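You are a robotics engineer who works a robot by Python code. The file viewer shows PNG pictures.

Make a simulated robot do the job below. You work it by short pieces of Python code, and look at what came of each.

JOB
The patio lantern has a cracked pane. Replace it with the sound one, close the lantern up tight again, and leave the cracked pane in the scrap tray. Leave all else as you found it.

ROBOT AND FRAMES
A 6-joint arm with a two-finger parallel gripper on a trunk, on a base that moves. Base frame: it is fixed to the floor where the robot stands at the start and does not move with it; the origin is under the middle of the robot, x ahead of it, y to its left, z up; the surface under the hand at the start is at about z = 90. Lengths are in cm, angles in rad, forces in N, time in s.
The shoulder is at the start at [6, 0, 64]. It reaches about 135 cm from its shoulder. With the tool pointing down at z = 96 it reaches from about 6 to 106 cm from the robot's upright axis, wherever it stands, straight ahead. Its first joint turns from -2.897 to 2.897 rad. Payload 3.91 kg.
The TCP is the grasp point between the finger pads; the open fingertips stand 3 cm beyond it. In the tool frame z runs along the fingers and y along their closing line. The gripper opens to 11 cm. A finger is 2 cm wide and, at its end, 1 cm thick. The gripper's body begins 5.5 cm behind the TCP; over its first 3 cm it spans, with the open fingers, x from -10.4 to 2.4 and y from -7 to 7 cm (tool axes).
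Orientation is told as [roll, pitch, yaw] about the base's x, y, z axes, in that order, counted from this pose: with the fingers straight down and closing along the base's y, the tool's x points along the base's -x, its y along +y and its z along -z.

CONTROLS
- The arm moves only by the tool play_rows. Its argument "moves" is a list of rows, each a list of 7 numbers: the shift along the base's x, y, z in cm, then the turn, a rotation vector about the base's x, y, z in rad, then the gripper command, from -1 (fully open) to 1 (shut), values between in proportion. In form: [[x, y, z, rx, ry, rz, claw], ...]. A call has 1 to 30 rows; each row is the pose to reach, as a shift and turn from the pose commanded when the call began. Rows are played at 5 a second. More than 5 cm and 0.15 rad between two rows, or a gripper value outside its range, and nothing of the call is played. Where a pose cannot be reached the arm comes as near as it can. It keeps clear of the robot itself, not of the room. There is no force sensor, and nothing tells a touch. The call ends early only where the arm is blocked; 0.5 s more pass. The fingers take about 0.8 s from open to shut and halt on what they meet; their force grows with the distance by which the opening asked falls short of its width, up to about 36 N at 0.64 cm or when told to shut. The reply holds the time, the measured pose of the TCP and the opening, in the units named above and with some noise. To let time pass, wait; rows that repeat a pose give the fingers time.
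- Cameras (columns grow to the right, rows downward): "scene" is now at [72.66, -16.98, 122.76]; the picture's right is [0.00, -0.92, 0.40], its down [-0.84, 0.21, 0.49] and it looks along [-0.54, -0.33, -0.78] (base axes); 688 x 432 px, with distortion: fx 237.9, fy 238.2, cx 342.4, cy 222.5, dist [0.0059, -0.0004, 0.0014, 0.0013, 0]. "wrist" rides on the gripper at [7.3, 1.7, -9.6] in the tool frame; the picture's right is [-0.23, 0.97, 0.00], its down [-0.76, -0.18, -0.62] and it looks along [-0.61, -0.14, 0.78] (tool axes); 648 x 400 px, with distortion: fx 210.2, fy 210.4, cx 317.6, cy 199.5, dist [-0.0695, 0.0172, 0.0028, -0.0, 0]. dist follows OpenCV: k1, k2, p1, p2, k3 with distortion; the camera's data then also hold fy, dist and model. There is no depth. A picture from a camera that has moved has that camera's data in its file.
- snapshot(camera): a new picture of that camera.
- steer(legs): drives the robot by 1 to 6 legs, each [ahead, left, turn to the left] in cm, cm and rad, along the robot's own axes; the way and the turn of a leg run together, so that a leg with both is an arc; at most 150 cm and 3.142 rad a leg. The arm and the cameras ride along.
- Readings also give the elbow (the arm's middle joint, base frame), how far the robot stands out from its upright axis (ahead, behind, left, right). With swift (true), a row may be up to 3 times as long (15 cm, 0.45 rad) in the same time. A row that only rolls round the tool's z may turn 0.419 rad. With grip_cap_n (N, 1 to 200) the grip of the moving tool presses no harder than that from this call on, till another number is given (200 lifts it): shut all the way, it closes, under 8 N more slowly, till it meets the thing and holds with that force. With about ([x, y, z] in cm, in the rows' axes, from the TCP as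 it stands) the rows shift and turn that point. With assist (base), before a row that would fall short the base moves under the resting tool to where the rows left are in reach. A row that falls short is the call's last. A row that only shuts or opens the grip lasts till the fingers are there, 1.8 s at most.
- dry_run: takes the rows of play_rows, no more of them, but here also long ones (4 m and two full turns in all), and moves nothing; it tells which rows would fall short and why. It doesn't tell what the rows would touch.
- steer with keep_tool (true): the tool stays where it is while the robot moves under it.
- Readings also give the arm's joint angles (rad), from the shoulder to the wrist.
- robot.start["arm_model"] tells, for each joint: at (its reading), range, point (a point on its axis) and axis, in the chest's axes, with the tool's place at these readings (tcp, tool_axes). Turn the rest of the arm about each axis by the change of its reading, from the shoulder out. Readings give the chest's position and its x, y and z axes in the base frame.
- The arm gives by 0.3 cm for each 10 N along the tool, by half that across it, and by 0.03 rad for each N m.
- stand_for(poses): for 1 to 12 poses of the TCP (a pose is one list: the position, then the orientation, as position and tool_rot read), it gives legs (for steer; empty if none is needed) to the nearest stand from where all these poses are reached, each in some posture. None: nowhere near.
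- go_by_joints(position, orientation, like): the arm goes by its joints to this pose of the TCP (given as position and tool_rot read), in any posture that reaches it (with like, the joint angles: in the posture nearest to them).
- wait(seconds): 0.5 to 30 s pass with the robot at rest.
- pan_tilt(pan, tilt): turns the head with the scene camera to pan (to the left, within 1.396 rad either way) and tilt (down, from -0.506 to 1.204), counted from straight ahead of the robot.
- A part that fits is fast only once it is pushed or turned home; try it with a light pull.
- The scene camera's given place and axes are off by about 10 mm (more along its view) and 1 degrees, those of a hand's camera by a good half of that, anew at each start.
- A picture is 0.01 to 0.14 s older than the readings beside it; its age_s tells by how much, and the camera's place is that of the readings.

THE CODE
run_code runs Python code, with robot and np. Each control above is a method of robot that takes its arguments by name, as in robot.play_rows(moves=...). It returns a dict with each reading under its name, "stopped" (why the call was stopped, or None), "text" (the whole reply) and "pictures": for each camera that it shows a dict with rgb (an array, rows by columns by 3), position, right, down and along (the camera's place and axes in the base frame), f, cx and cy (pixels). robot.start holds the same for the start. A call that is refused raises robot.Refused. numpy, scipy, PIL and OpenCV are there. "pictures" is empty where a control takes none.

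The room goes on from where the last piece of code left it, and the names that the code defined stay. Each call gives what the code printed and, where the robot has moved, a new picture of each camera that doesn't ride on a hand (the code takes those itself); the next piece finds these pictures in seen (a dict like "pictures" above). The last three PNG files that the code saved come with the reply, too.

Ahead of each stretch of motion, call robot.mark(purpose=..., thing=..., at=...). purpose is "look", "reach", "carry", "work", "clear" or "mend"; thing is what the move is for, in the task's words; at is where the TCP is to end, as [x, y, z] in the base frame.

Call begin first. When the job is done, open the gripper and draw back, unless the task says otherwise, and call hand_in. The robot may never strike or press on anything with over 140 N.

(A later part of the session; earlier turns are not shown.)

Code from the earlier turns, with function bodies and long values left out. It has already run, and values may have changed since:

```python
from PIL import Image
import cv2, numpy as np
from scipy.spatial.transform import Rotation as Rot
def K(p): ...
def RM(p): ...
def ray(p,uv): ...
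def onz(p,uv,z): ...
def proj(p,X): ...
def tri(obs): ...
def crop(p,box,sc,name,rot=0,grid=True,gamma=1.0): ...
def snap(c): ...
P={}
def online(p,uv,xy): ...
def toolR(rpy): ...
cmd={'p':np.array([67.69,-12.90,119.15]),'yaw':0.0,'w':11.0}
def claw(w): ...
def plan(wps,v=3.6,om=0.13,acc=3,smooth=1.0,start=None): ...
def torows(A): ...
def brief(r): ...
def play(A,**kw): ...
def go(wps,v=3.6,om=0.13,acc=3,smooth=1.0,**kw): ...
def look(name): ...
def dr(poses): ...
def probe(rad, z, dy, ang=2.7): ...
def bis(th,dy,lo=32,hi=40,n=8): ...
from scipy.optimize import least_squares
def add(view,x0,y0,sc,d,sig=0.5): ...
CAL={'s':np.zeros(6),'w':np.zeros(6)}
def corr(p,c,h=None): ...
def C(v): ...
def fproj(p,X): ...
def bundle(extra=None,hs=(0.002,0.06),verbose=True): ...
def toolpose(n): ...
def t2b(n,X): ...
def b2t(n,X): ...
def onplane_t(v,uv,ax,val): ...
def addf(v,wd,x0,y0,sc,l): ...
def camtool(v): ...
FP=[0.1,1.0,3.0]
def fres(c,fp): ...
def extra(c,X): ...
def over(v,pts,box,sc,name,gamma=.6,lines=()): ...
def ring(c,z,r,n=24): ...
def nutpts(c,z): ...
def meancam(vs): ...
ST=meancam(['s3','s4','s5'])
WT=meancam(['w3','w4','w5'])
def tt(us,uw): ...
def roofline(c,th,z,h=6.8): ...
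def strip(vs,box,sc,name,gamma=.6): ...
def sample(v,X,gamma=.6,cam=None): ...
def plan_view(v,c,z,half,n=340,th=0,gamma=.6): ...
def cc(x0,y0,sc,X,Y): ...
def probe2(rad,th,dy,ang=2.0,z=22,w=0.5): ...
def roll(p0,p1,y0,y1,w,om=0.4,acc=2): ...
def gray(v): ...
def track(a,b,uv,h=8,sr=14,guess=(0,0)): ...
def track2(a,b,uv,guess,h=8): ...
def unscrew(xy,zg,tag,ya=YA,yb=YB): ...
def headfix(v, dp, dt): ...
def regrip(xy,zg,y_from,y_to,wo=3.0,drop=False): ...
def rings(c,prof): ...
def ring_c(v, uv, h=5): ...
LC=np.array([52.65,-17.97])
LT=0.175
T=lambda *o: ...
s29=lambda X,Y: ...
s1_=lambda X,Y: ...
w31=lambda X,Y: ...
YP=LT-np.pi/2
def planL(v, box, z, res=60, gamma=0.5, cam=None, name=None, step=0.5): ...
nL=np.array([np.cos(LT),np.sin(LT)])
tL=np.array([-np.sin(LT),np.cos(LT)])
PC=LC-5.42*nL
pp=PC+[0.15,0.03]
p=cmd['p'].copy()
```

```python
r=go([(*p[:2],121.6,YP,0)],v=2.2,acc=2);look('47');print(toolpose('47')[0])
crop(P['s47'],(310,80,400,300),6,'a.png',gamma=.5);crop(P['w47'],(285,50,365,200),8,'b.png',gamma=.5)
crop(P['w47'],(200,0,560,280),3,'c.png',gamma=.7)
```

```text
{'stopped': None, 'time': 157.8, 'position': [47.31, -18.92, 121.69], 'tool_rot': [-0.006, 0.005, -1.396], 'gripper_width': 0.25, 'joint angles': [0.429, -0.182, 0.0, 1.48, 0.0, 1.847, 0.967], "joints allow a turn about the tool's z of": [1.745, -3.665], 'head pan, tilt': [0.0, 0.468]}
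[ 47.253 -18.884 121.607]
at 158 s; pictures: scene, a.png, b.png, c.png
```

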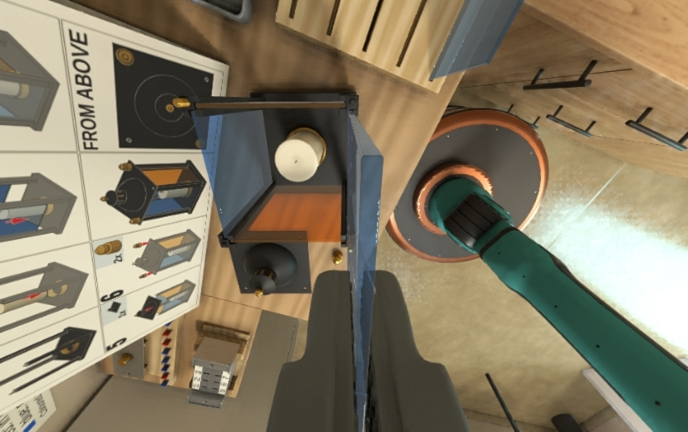

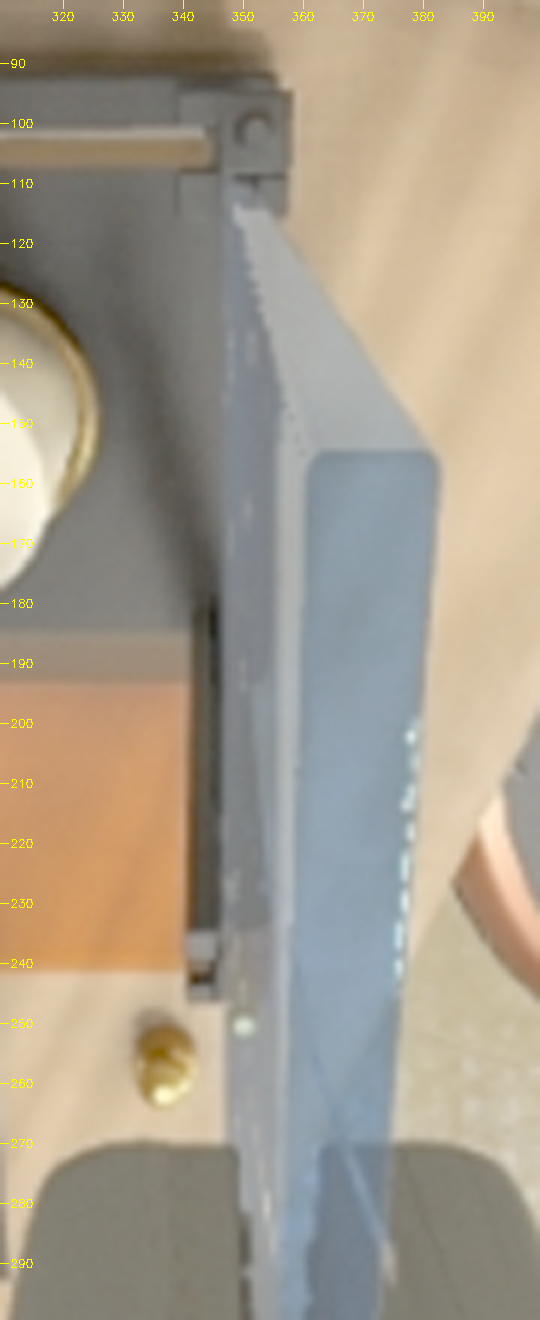

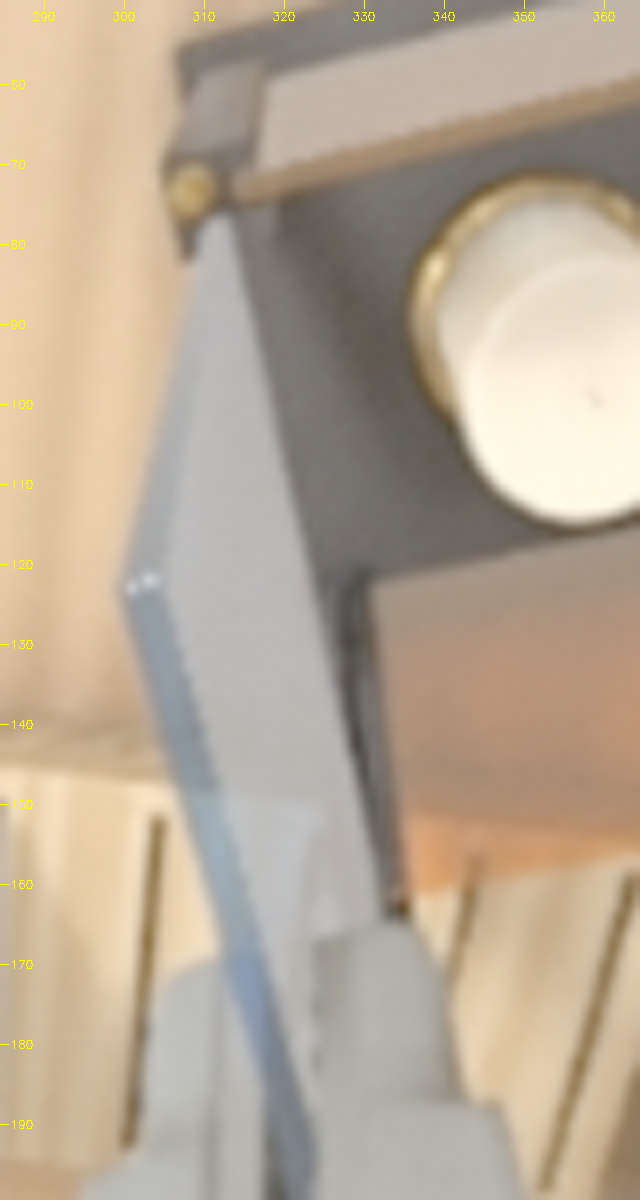

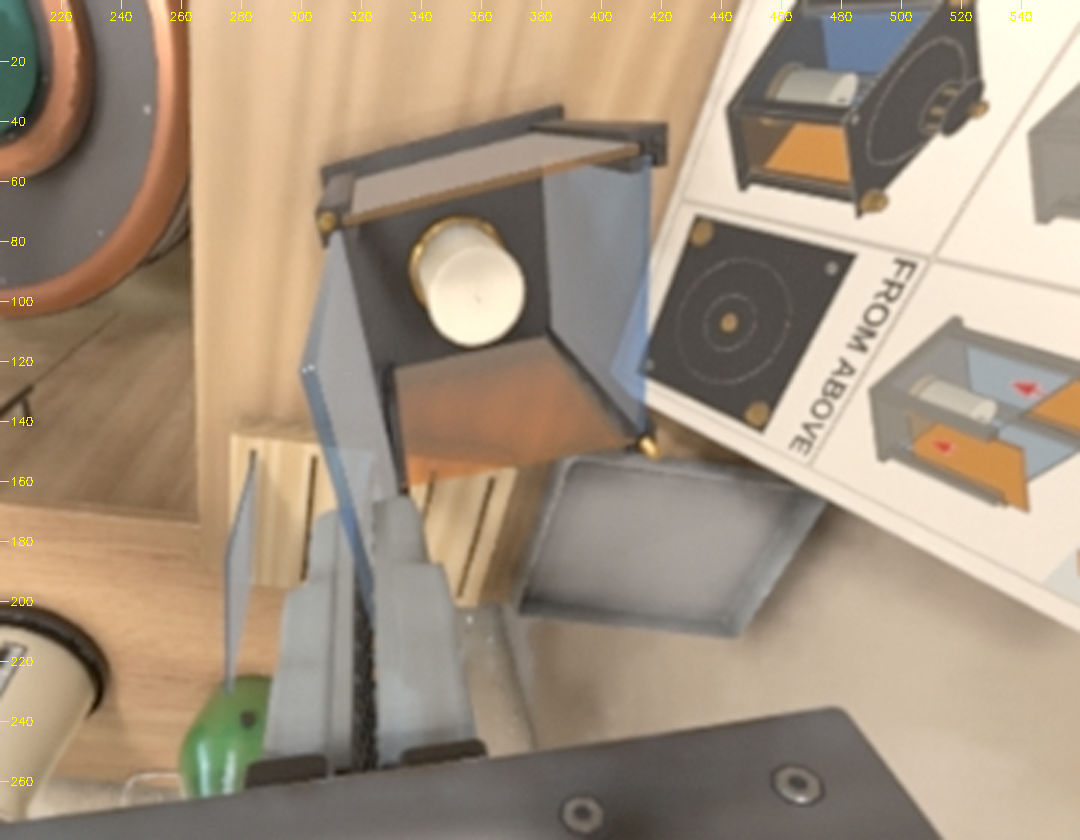

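```python
def scam(v,fu,fv=None):
    # scene camera in the tool frame, corrected for the head's play by the fingertips' mid column fu and top row fv
    base=corr(ST,CAL['s'])
    def mk(x):
        q=dict(base);piv=np.array([-7.5,0,-13.2]);Q=(Rot.from_rotvec([x[0],0,0])*Rot.from_rotvec([0,x[1],0])).as_matrix()
        q['position']=piv+Q@(q['position']-piv)
        for k in('right','down','along'): q[k]=Q@q[k]
        return q
    x=least_squares(lambda x:fproj(mk(x),[-FP[1],0,3])[0]-[fu,fv],[0,0]).x;return mk(x)
WC=corr(WT,CAL['w'])
def fingertips(v):
    # columns of the two inner edges and top row of the fingers in a scene picture
    pass
SC=scam('s47',355.7,270.3)
print('bottom corner (head side)',tri([(SC,(351.2,114)),(WC,(331.3,162))]))
def hit(q,uv,ax,val): o,d=ray(q,uv);return o+d*(val-o[ax])/d[ax]
print('top corner head side',hit(SC,(372,155),1,0),hit(SC,(372,155),2,0.25))
print('top corner wrist side',hit(WC,(302,122.3),1,0),hit(WC,(302,122.3),2,0.25))
print('bottom corner wrist side',hit(WC,(311.3,76),1,0),hit(WC,(311.3,76),2,15.1))
print('pin',hit(SC,(351.5,100.5),2,15.0),'stud',hit(WC,(308.5,73.2),2,13.6))
print('groove R',hit(SC,(348.7,109),2,15.05))
crop(P['s47'],(330,90,370,130),18,'a.png',gamma=.5);crop(P['w47'],(295,58,335,98),18,'b.png',gamma=.5)
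```

```text
bottom corner (head side) (array([-4.862,  0.006, 14.146]), [0.11, 0.11])
top corner head side [-5.065  0.     0.249] [-5.065 -0.     0.25 ]
top corner wrist side [5.196 0.    0.257] [5.198 0.001 0.25 ]
bottom corner wrist side [ 5.249  0.    15.284] [ 5.271  0.012 15.1  ]
pin [-5.635 -0.135 15.   ] stud [ 5.764 -0.101 13.6  ]
groove R [-5.121  0.046 15.05 ]
at 158 s; pictures: a.png, b.png
```

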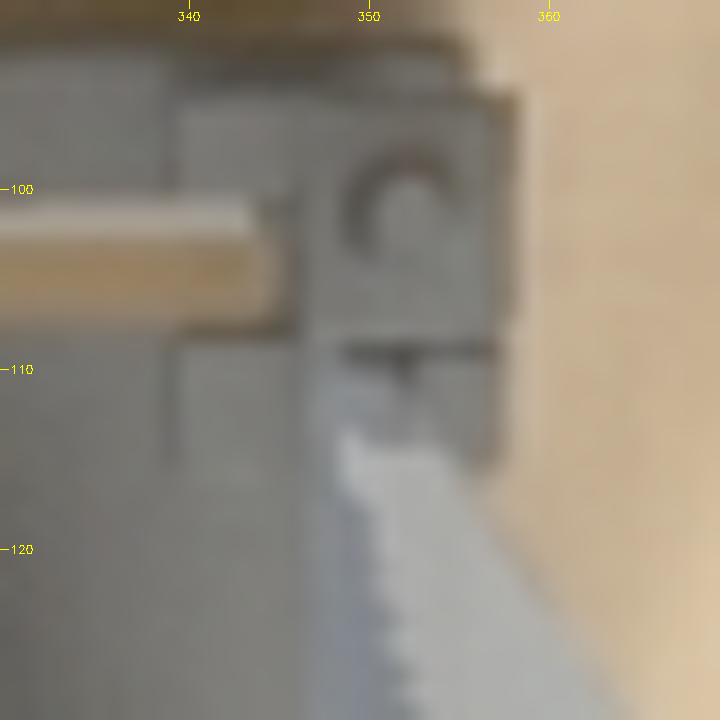

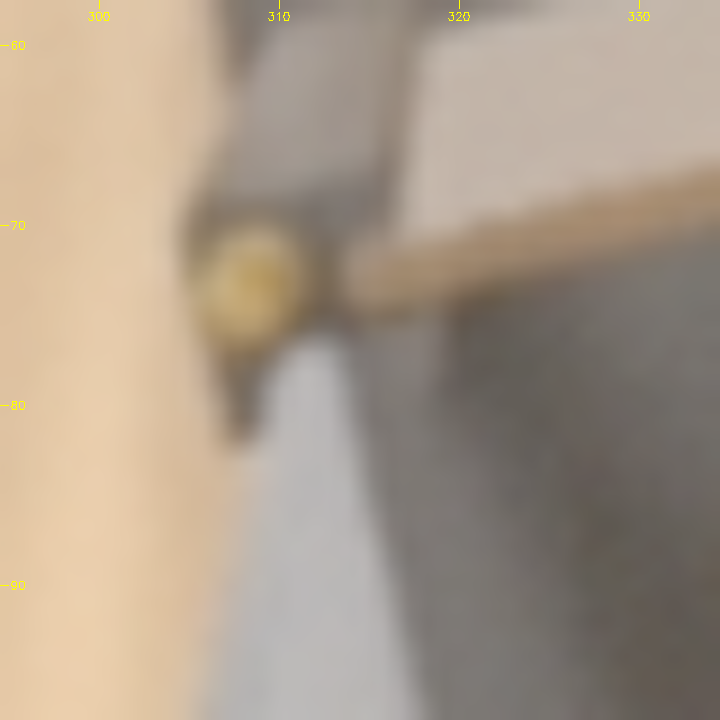

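```python
print('finger outline',[hit(SC,u,0,-1).round(2) for u in[(317,273),(303,355),(281,364),(272,432)]])
cmd['roll']=0.0;cmd['pitch']=0.0
def RR_(yaw,roll,pitch=0): return Rot.from_euler('xyz',[roll,pitch,yaw])
def plan6(wps,v=3.6,om=0.13,acc=3,smooth=1.0):
    # (x,y,z,yaw,width,roll)
    W=np.array([[*cmd['p'],cmd['yaw'],cmd['w'],cmd['roll']]]+[list(w) for w in wps],float)
    seg=[max(np.linalg.norm(b[:3]-a[:3])/v,np.hypot(b[3]-a[3],b[5]-a[5])/om,abs(b[4]-a[4])/3.0,1e-3) for a,b in zip(W[:-1],W[1:])]
    S=np.r_[0,np.cumsum(seg)];L=S[-1];ss=np.linspace(0,L,600);D=np.array([np.interp(ss,S,W[:,i]) for i in range(6)]).T
    if len(wps)>1 and smooth>0:
        k=min(max(1,int(smooth*0.5/L*600)),250);pad=np.r_[2*D[0]-D[k:0:-1],D,2*D[-1]-D[-2:-k-2:-1]]
        D=np.array([np.convolve(pad[:,i],np.ones(2*k+1)/(2*k+1),'valid') for i in range(6)]).T
    n=int(np.ceil(L+acc-1)) if L>1 else max(2,int(np.ceil(acc*np.sqrt(L))))
    vel=np.minimum(np.minimum(np.arange(1,n+1),np.arange(n,0,-1))/acc,1.0);u=np.cumsum(vel)/vel.sum()*L
    return np.array([np.interp(u,ss,D[:,i]) for i in range(6)]).T
def rows6(A):
    R0_=RR_(cmd['yaw'],cmd['roll'],cmd['pitch']).inv()
    return [[*map(float,a[:3]-cmd['p']),*map(float,(RR_(a[3],a[5],a[6] if len(a)>6 else 0)*R0_).as_rotvec()),claw(a[4])] for a in A]
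def play6(A,**kw):
    A=np.array(A,float);assert len(A)<=30
    r=robot.play_rows(moves=rows6(A),**kw);b=A[-1]
    cmd.update(p=b[:3].copy(),yaw=float(b[3]),w=float(b[4]),roll=float(b[5]),pitch=float(b[6]) if len(b)>6 else 0.);brief(r)
    if r['stopped'] or np.linalg.norm(np.array(r['position'])-cmd['p'])>1.0: print('!!! OFF',r['text'])
    return r
TC=np.array([69.0,-38.45]);TA=-0.183;TH=np.radians(32);YT=TA-np.pi/2;PL=15.5
def trayp(al,z,lat=-0.3): return np.r_[TC+al*np.array([np.cos(TA),np.sin(TA)])+lat*np.array([-np.sin(TA),np.cos(TA)]),z]
def held(al,z): return trayp(al-PL*np.sin(TH),z+PL*np.cos(TH))
robot.mark(purpose='carry',thing='cracked pane',at=list(held(8.8,90.3)))
A=plan6([(*cmd['p'][:2],124.8,YP,0,0),(52,-29,125,-1.55,0,0.12),(61,-37,119,-1.72,0,0.42),(*held(8.2,94.5),YT,0,TH)],v=3.3)
print(A.round(2));print(robot.dry_run(moves=rows6(A))['text'])
print(robot.dry_run(moves=rows6(np.array([[*held(8.8,90.3),YT,0,TH],[*trayp(-6.1,95.6),YT,4,TH]])))['text'])
r=play6(A);look('48');print(toolpose('48')[0])
crop(P['s48'],(0,0,688,432),2,'a.png',gamma=.7);crop(P['w48'],(130,0,560,280),3,'b.png',gamma=.7)
```

```text
finger outline [array([-1.  ,  1.19,  2.85]), array([-1.  ,  1.22,  0.23]), array([-1.  ,  1.63,  0.04]), array([-1.  ,  1.52, -1.05])]
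[[ 47.46 -18.88 122.67  -1.4    0.     0.  ]
 [ 47.63 -19.26 124.4   -1.4    0.     0.  ]
 [ 48.78 -21.82 124.86  -1.44   0.     0.03]
 [ 50.09 -24.74 124.92  -1.49   0.     0.07]
 [ 51.41 -27.67 124.97  -1.53   0.     0.1 ]
 [ 53.17 -30.04 124.22  -1.57   0.     0.16]
 [ 55.32 -31.95 122.79  -1.61   0.     0.23]
 [ 57.46 -33.86 121.36  -1.65   0.     0.3 ]
 [ 59.61 -35.76 119.93  -1.69   0.     0.37]
 [ 61.64 -37.12 118.07  -1.72   0.     0.43]
 [ 63.46 -37.54 115.47  -1.73   0.     0.46]
 [ 65.29 -37.94 112.86  -1.74   0.     0.49]
 [ 67.11 -38.34 110.25  -1.75   0.     0.53]
 [ 68.32 -38.61 108.51  -1.75   0.     0.55]
 [ 68.93 -38.74 107.64  -1.75   0.     0.56]]
every row is in reach
every row is in reach
{'stopped': None, 'time': 161.3, 'position': [68.86, -38.81, 107.78], 'tool_rot': [0.557, 0.0, -1.756], 'gripper_width': 0.25, 'joint angles': [0.616, 0.066, 0.0, 1.541, 0.26, 1.031, 1.065], "joints allow a turn about the tool's z of": [1.92, -4.014], 'head pan, tilt': [0.0, 0.468]}
[ 68.577 -38.719 107.746]
at 161 s; pictures: scene, a.png, b.png
```

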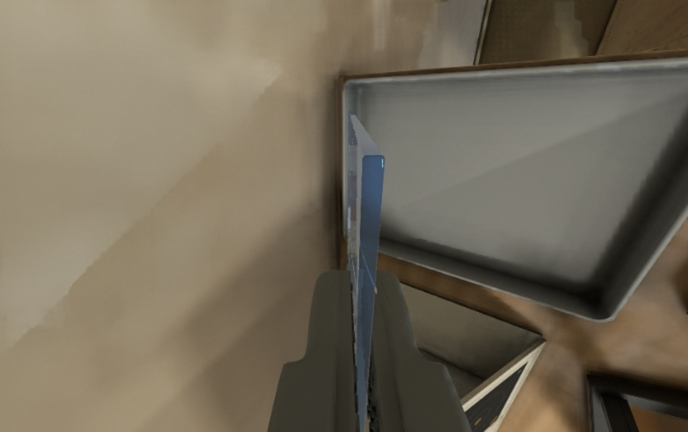

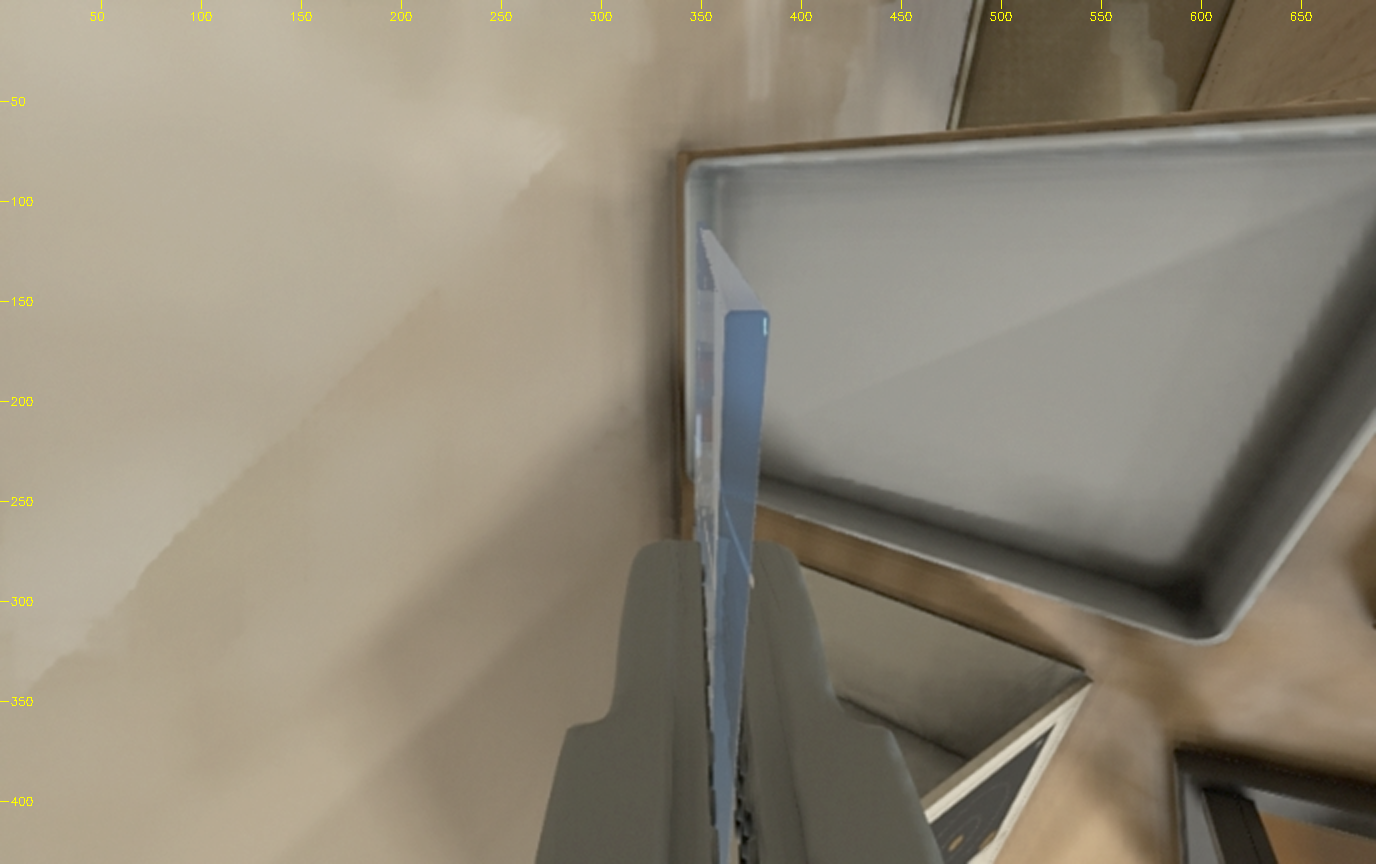

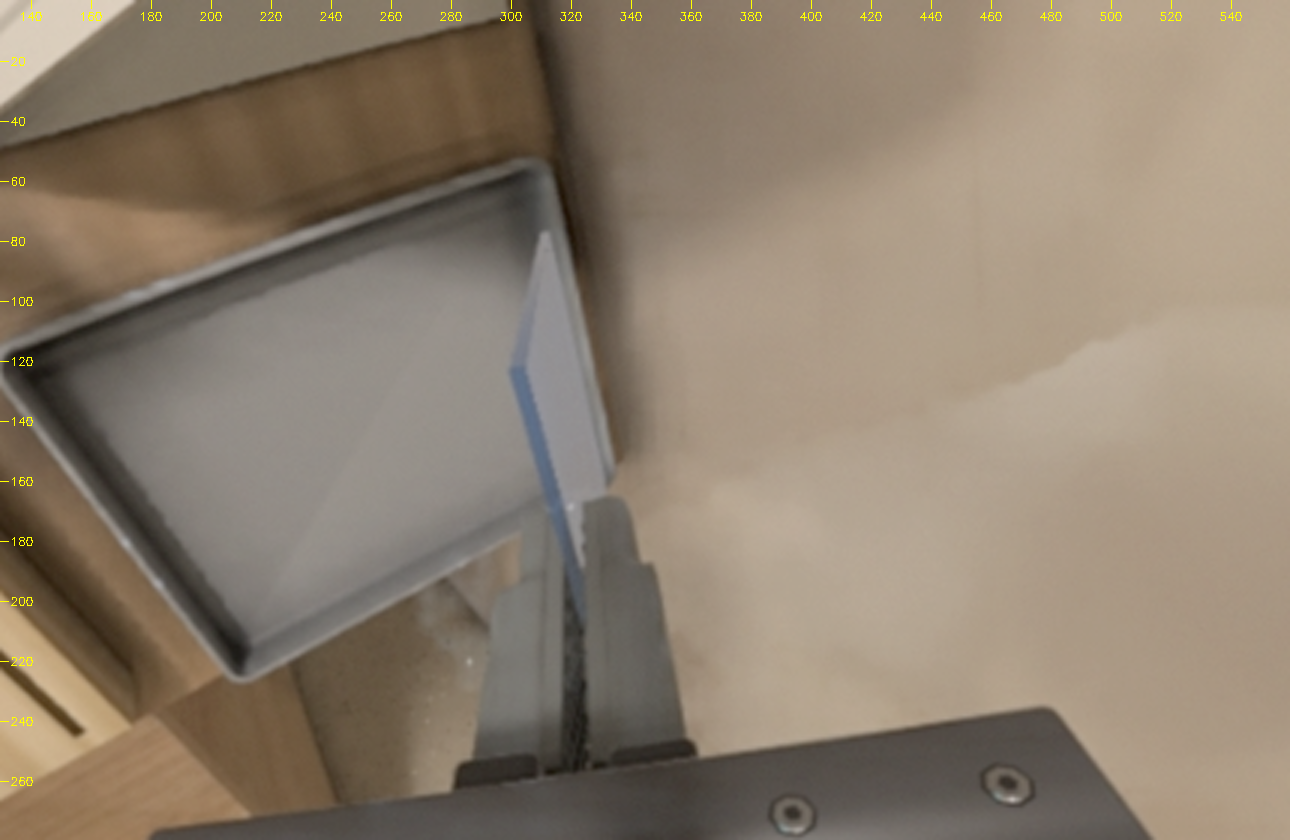

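```python
SC=scam('s48',356.5,270.5)
def totray(X): X=np.array(X);d=X[:2]-TC;return np.array([d@[np.cos(TA),np.sin(TA)],d@[-np.sin(TA),np.cos(TA)],X[2]])
for n,us,uw in[('FR',(342,79),(335,160)),('NL',(611,323),(127,118)),('FL',(343,241),(311,51))]:
    X,e=tri([(SC,us),(WC,uw)]);print(n,totray(t2b('48',X)[0]),e)
for n,uw in[('FR',(335,160)),('NL',(127,118)),('FL',(311,51)),('NR',(208,229))]: print(n,totray(onz(C('w48'),uw,92.7)))
print('rack rear',totray(onz(C('w48'),(174,241),93.7)))
for x in(-4.95,5.25): print('pane',totray(t2b('48',[x,0,15.65])[0]))
crop(P['w48'],(295,135,355,185),14,'a.png',gamma=.6)
print([fproj(WC,[-4.95,0.15,z]) for z in(14,15,15.65)])
```

```text
FR [ 9.91  -7.468 92.189] [0.06, 0.06]
NL [-10.033   6.761  92.267] [0.19, 0.19]
FL [ 9.692  7.029 92.527] [0.05, 0.05]
FR [ 9.551 -7.124 92.7  ]
NL [-9.754  6.842 92.7  ]
FL [ 9.536  7.041 92.7  ]
NR [-10.119  -7.201  92.7  ]
rack rear [-13.552  -5.796  93.7  ]
pane [ 7.897 -5.302 94.46 ]
pane [ 7.924  4.898 94.469]
[array([[331.74 , 163.049]]), array([[331.389, 159.389]]), array([[331.172, 157.121]])]
at 161 s; pictures: a.png
```

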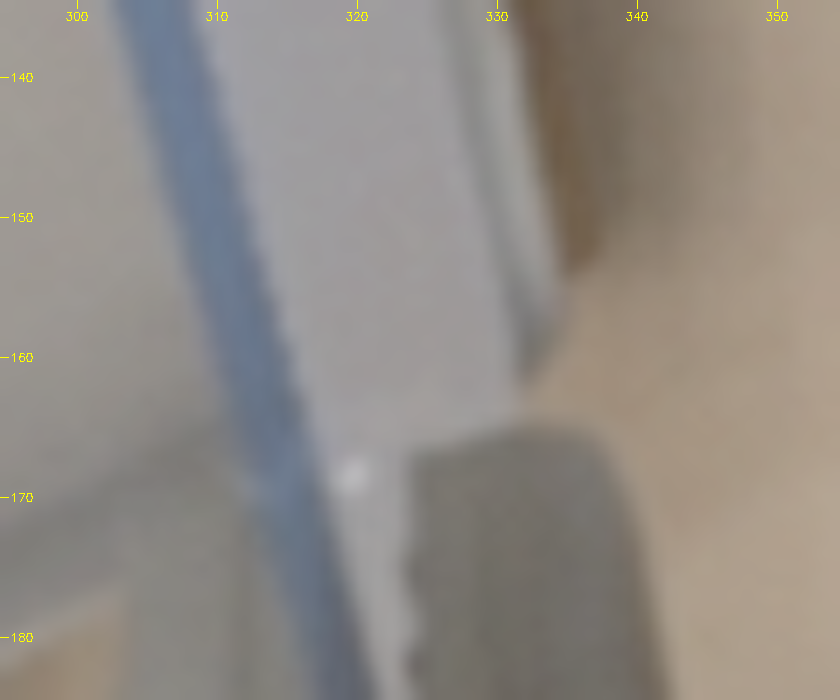

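```python
def onplane(q,uv,p0,n):
    o,d=ray(q,uv);n=np.array(n,float);return o+d*((np.array(p0)-o)@n)/(d@n)
n0=np.array([np.cos(.1676),np.sin(.1676),0]);c0=np.array([52.67,-18.03,0])
for u in[(234,163.3),(337,170.3)]: print('s6',onplane(C('s6'),u,c0-5.55*n0,n0))
n1=np.r_[nL,0];t1=np.r_[tL,0];c1=np.r_[LC,0]
for u in[(75,200),(139,188)]: print('w26 front',onplane(C('w26'),u,c1-5.55*n1,n1))
for u in[(177,192),(224,254)]: print('w26 left',onplane(C('w26'),u,c1+5.55*t1,t1))
for u in[(146,213),(233,247)]: print('w41 left',onplane(C('w41'),u,c1+5.55*t1,t1))
crop(P['w41'],(110,180,270,280),8,'a.png',gamma=.5);crop(P['w26'],(40,150,260,280),6,'b.png',gamma=.5)
crop(P['s48'],(335,100,395,170),12,'c.png',gamma=.8)
```

```text
s6 [ 47.972 -23.531  91.597]
s6 [ 46.415 -14.327  91.365]
w26 front [ 48.013 -23.618  91.538]
w26 front [ 46.656 -15.944  91.995]
w26 left [ 47.598 -13.227  91.447]
w26 left [ 56.258 -11.696  91.507]
w41 left [ 46.898 -13.351  91.13 ]
w41 left [ 56.527 -11.648  91.33 ]
at 161 s; pictures: a.png, b.png, c.png
```

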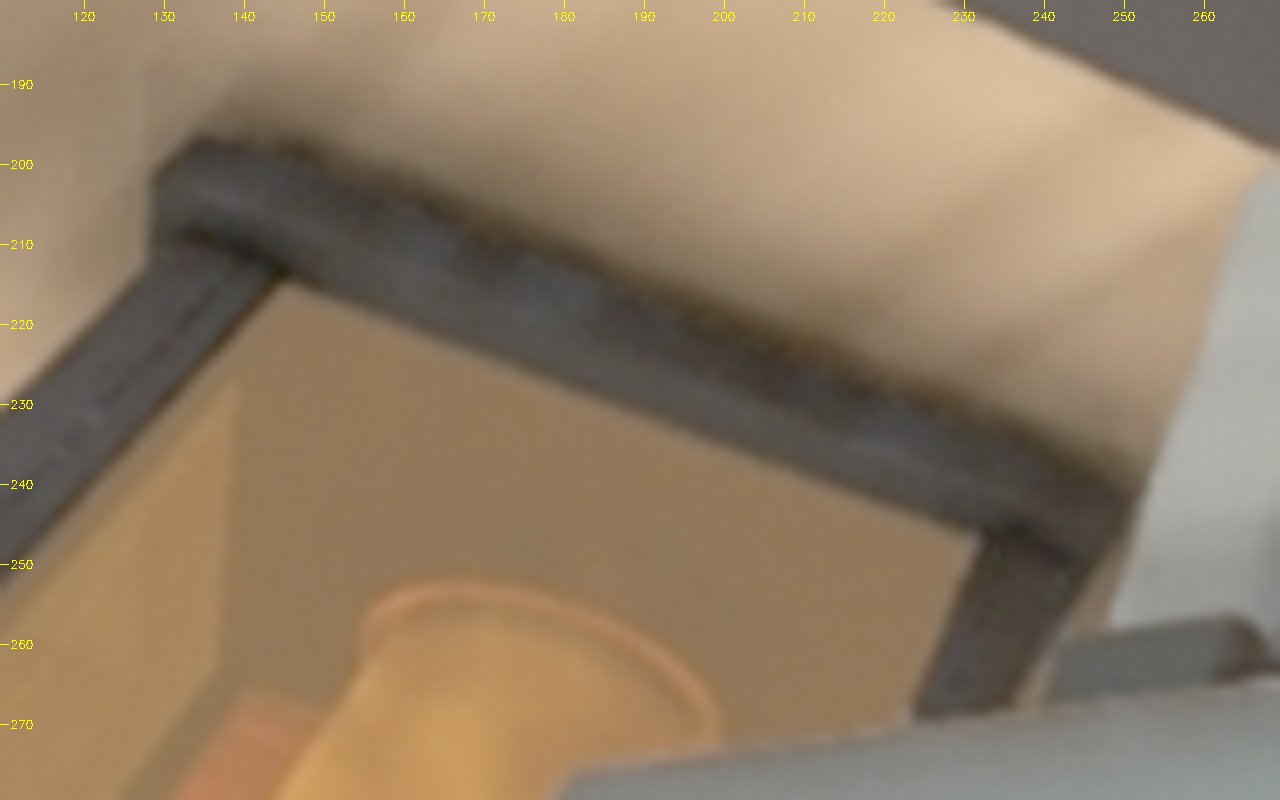

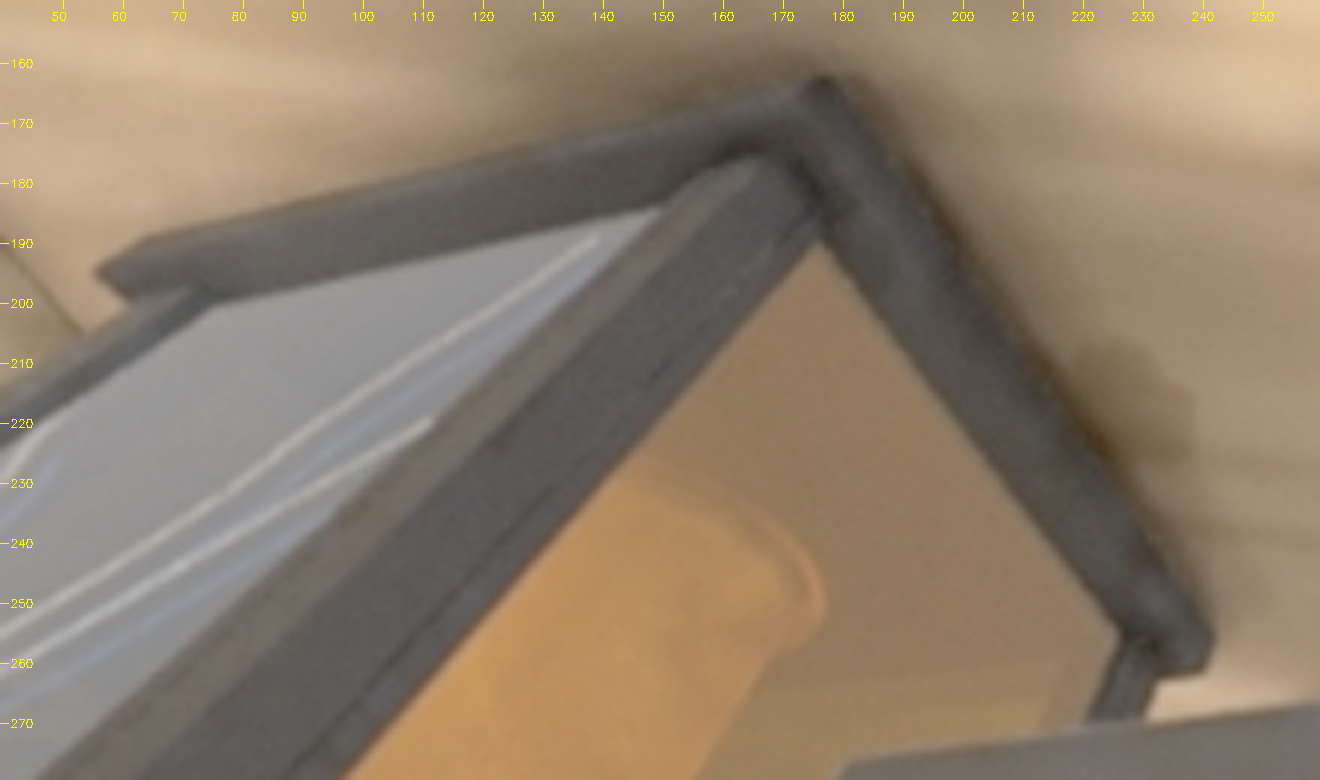

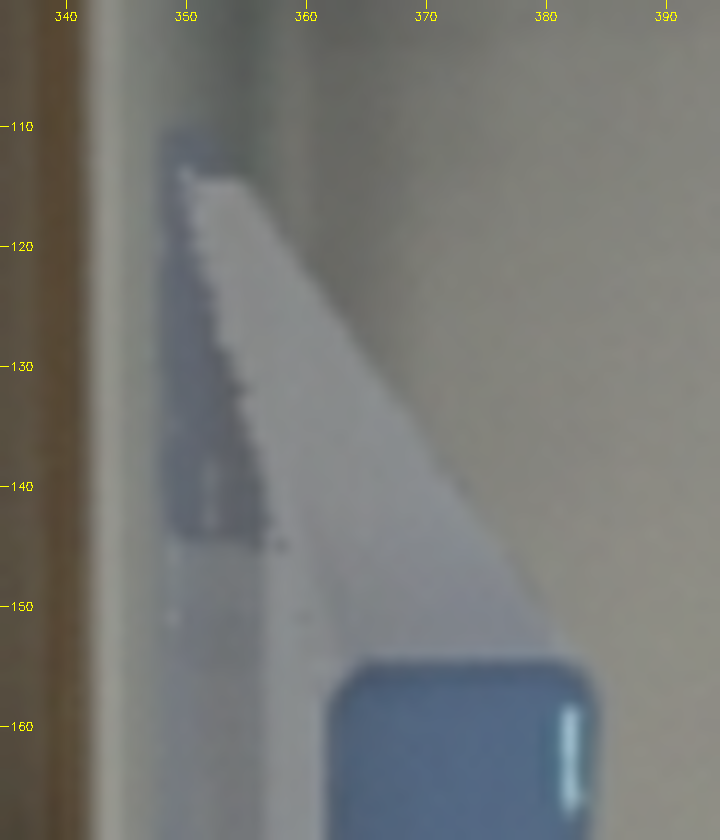

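```python
PL=15.3
robot.mark(purpose='carry',thing='cracked pane into the scrap tray',at=list(held(9.0,90.25)))
r=play6(plan6([(*held(8.9,91.5),YT,0,TH),(*held(8.95,90.2),YT,0,TH)],v=1.3,acc=2));look('49');print(toolpose('49')[0])
for x in(-5.1,5.1): print('pane',totray(t2b('49',[x,0,15.3])[0]))
crop(P['s49'],(280,60,480,330),4,'a.png',gamma=.8);crop(P['w49'],(230,40,380,220),6,'b.png',gamma=.8)
```

```text
{'stopped': None, 'time': 162.7, 'position': [69.47, -38.91, 103.46], 'tool_rot': [0.562, 0.001, -1.755], 'gripper_width': 0.25, 'joint angles': [0.613, 0.077, 0.0, 1.609, 0.276, 0.951, 1.04], "joints allow a turn about the tool's z of": [1.92, -4.014], 'head pan, tilt': [0.0, 0.468]}
[ 69.442 -38.977 103.388]
pane [ 8.681 -5.529 90.436]
pane [ 8.7    4.671 90.455]
at 163 s; pictures: scene, a.png, b.png
```

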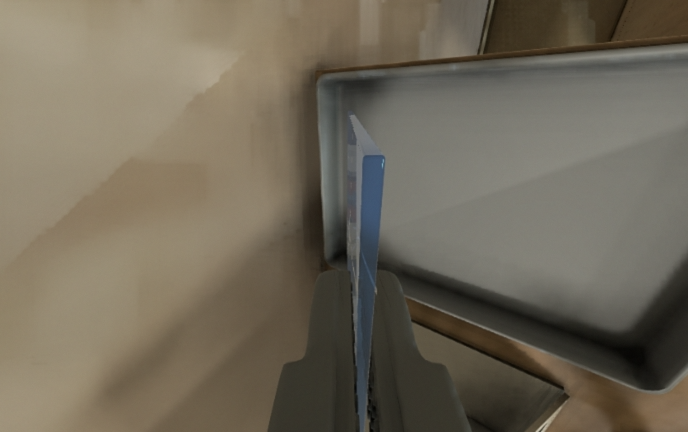

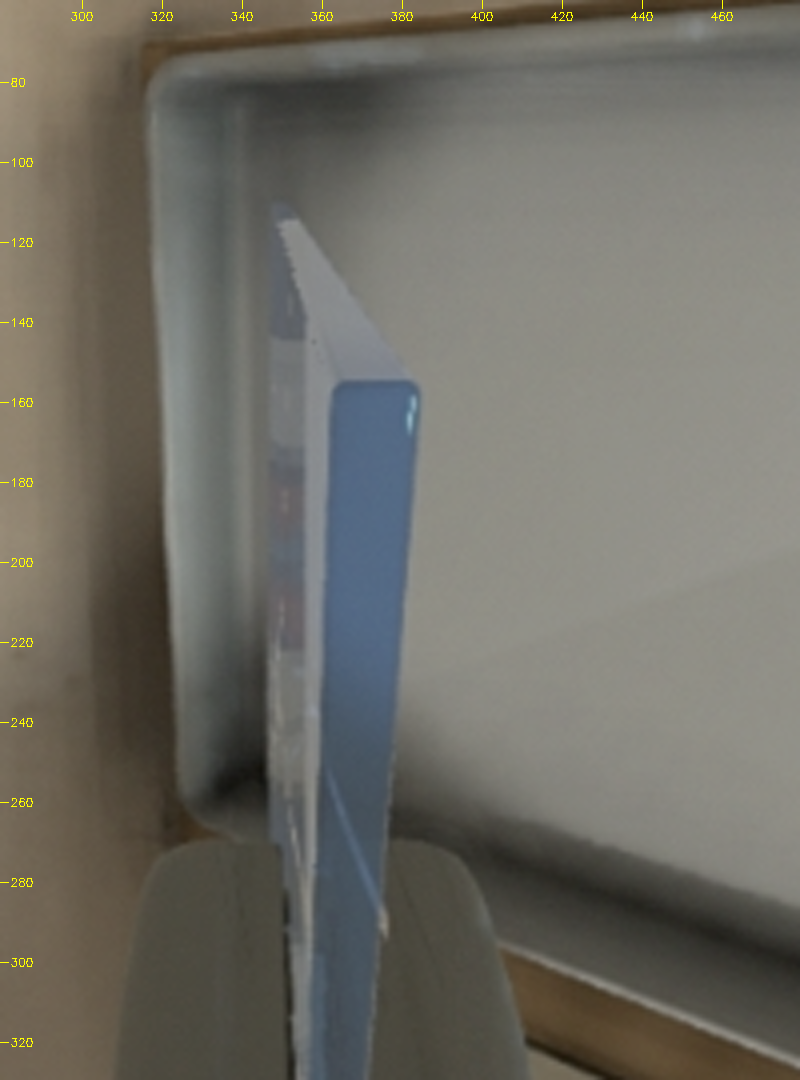

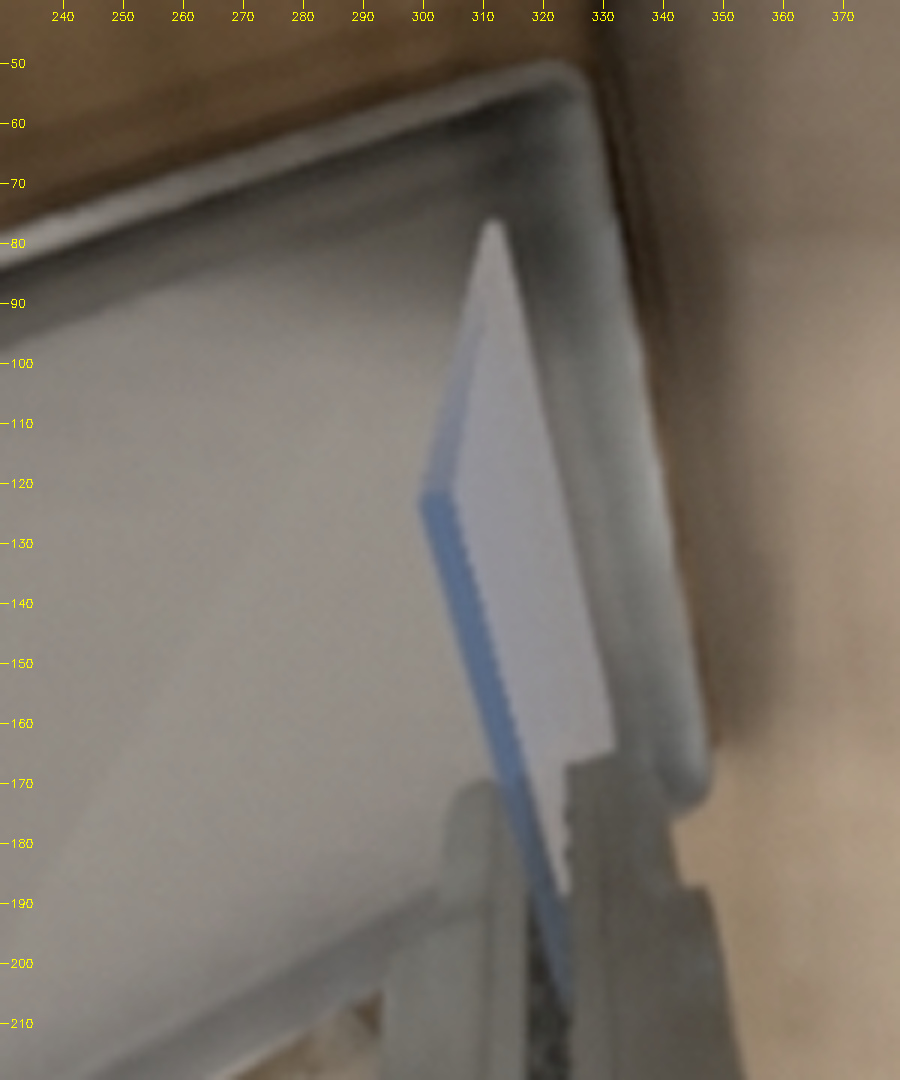

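```python
LP=15.05;sT,cT=np.sin(TH),np.cos(TH)
def lay(phi,d,w):
    phi=np.radians(phi);E=np.array([8.83-LP*np.sin(phi),90.15+LP*np.cos(phi)]);F=E+d*np.array([sT,-cT])
    t=F-3*np.array([sT,-cT])+w/2*np.array([cT,sT]);return [*trayp(t[0],t[1]),YT,w,TH]
print(np.round(lay(32,2.75,.3),2),cmd['p'])
A=[lay(33.5,2.8,1.0),lay(36,2.85,2.0),lay(40,2.8,3.0),lay(45,2.75,3.8),lay(51,2.7,4),lay(57,2.6,4),lay(63,2.5,4),lay(67.5,2.45,4),lay(70,2.4,4)]
r=play6(A);look('50');print(toolpose('50')[0])
crop(P['s50'],(100,0,688,432),2,'a.png',gamma=.8);crop(P['w50'],(200,0,520,280),4,'b.png',gamma=.8)
```

```text
[ 69.78 -38.9  103.2   -1.75   0.3    0.56] [ 69.774 -38.898 103.175]
{'stopped': None, 'time': 165.4, 'position': [65.03, -38.02, 97.03], 'tool_rot': [0.554, -0.001, -1.757], 'gripper_width': 4.0, 'joint angles': [0.641, 0.017, 0.0, 1.794, 0.312, 0.845, 0.963], "joints allow a turn about the tool's z of": [1.92, -3.84], 'head pan, tilt': [0.0, 0.468]}
[ 64.852 -37.963  96.841]
at 165 s; pictures: scene, a.png, b.png
```

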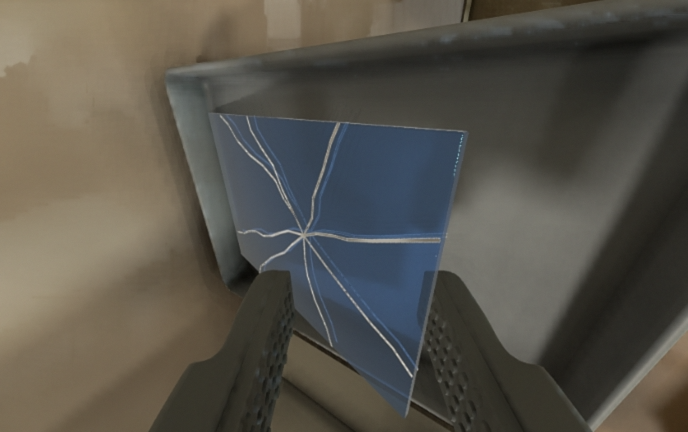

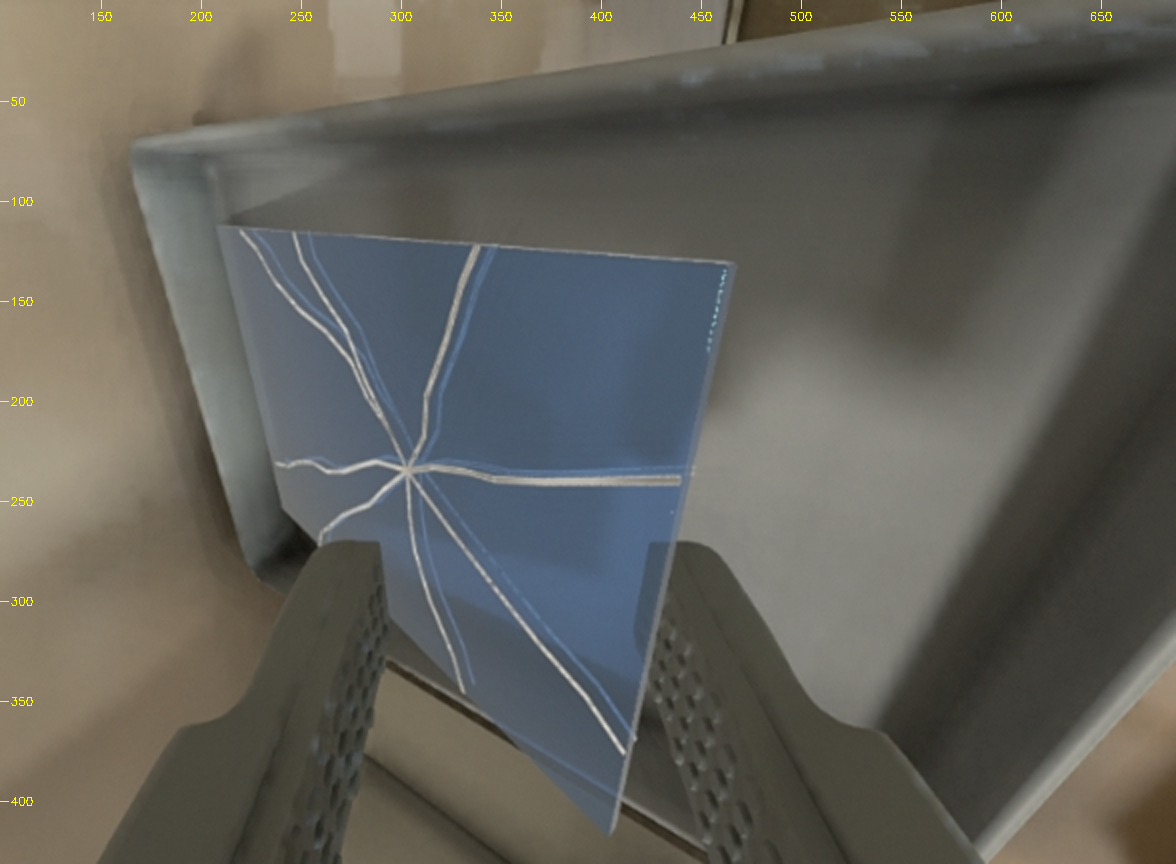

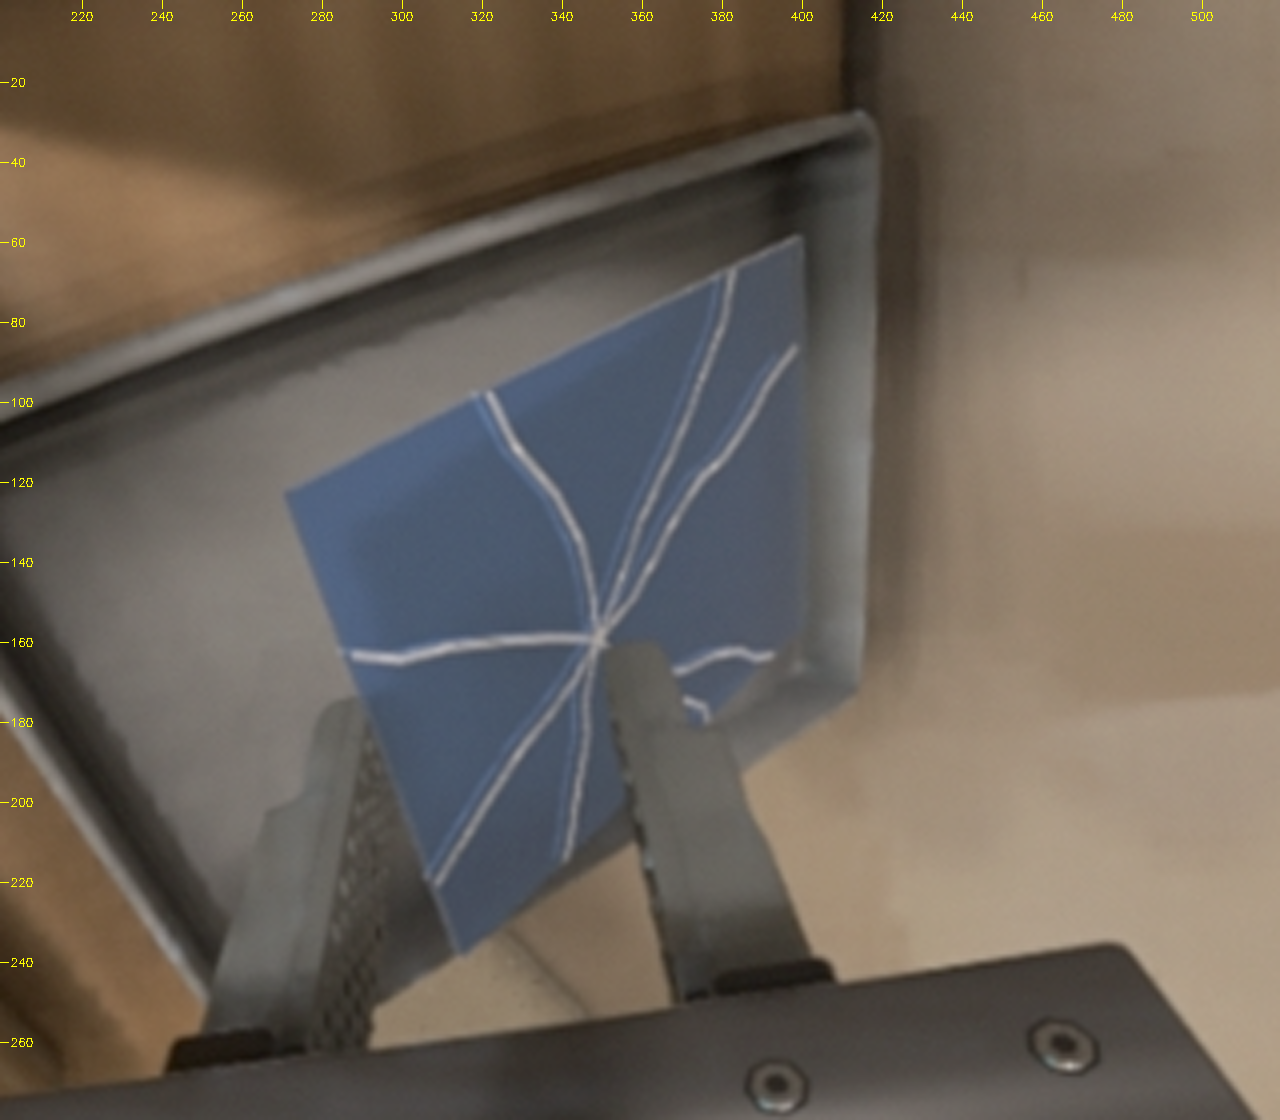

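```python
SC=scam('s50',356.5,270.3)
Q={}
for n,us,uw in[('topH',(467,131),(314.5,238)),('topW',(406,416),(270.7,122)),('botH',(209,112),(401,157)),('botW',(240,254),(399.5,58))]:
    X,e=tri([(SC,us),(WC,uw)]);Q[n]=X;print(n,X.round(2),totray(t2b('50',X)[0]).round(2),e)
print(np.linalg.norm(Q['topH']-Q['botH']),np.linalg.norm(Q['topW']-Q['botW']),np.linalg.norm(Q['topH']-Q['topW']))
print('finger tip',totray(t2b('50',[0,-2,3])[0]))
```

```text
topH [-5.16 -1.97  2.  ] [-4.81 -5.43 94.11] [0.0, 0.0]
topW [ 5.14 -1.99  1.9 ] [-4.86  4.87 94.18] [0.0, 0.0]
botH [-5.09  8.42 12.46] [ 9.53 -5.4  90.66] [0.06, 0.06]
botW [ 5.21  8.6  12.74] [ 9.85  4.9  90.52] [0.09, 0.09]
14.744425601093873 15.158004446692171 10.297169522622585
finger tip [-4.294 -0.277 93.237]
at 165 s; pictures: none, as the robot has not moved
```

```python
b=totray(cmd['p'])
def rel(da,dz,w=4): return [*trayp(b[0]+da,b[2]+dz),YT,w,TH]
A=[rel(-.15,-.35),rel(-.35,-.85),rel(-.55,-1.4),rel(-.7,-1.8),rel(-1.05,-1.92),rel(-1.6,-1.9),rel(-2.0,-1.4)]
r=play6(A);look('51')
crop(P['s51'],(100,0,688,432),2,'a.png',gamma=.8);crop(P['w51'],(200,0,520,280),3,'b.png',gamma=.8)
```

```text
{'stopped': None, 'time': 167.6, 'position': [62.96, -37.8, 95.41], 'tool_rot': [0.552, -0.003, -1.757], 'gripper_width': 3.98, 'joint angles': [0.658, -0.007, 0.0, 1.848, 0.332, 0.822, 0.932], "joints allow a turn about the tool's z of": [2.094, -3.84], 'head pan, tilt': [0.0, 0.468]}
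at 168 s; pictures: scene, a.png, b.png
```

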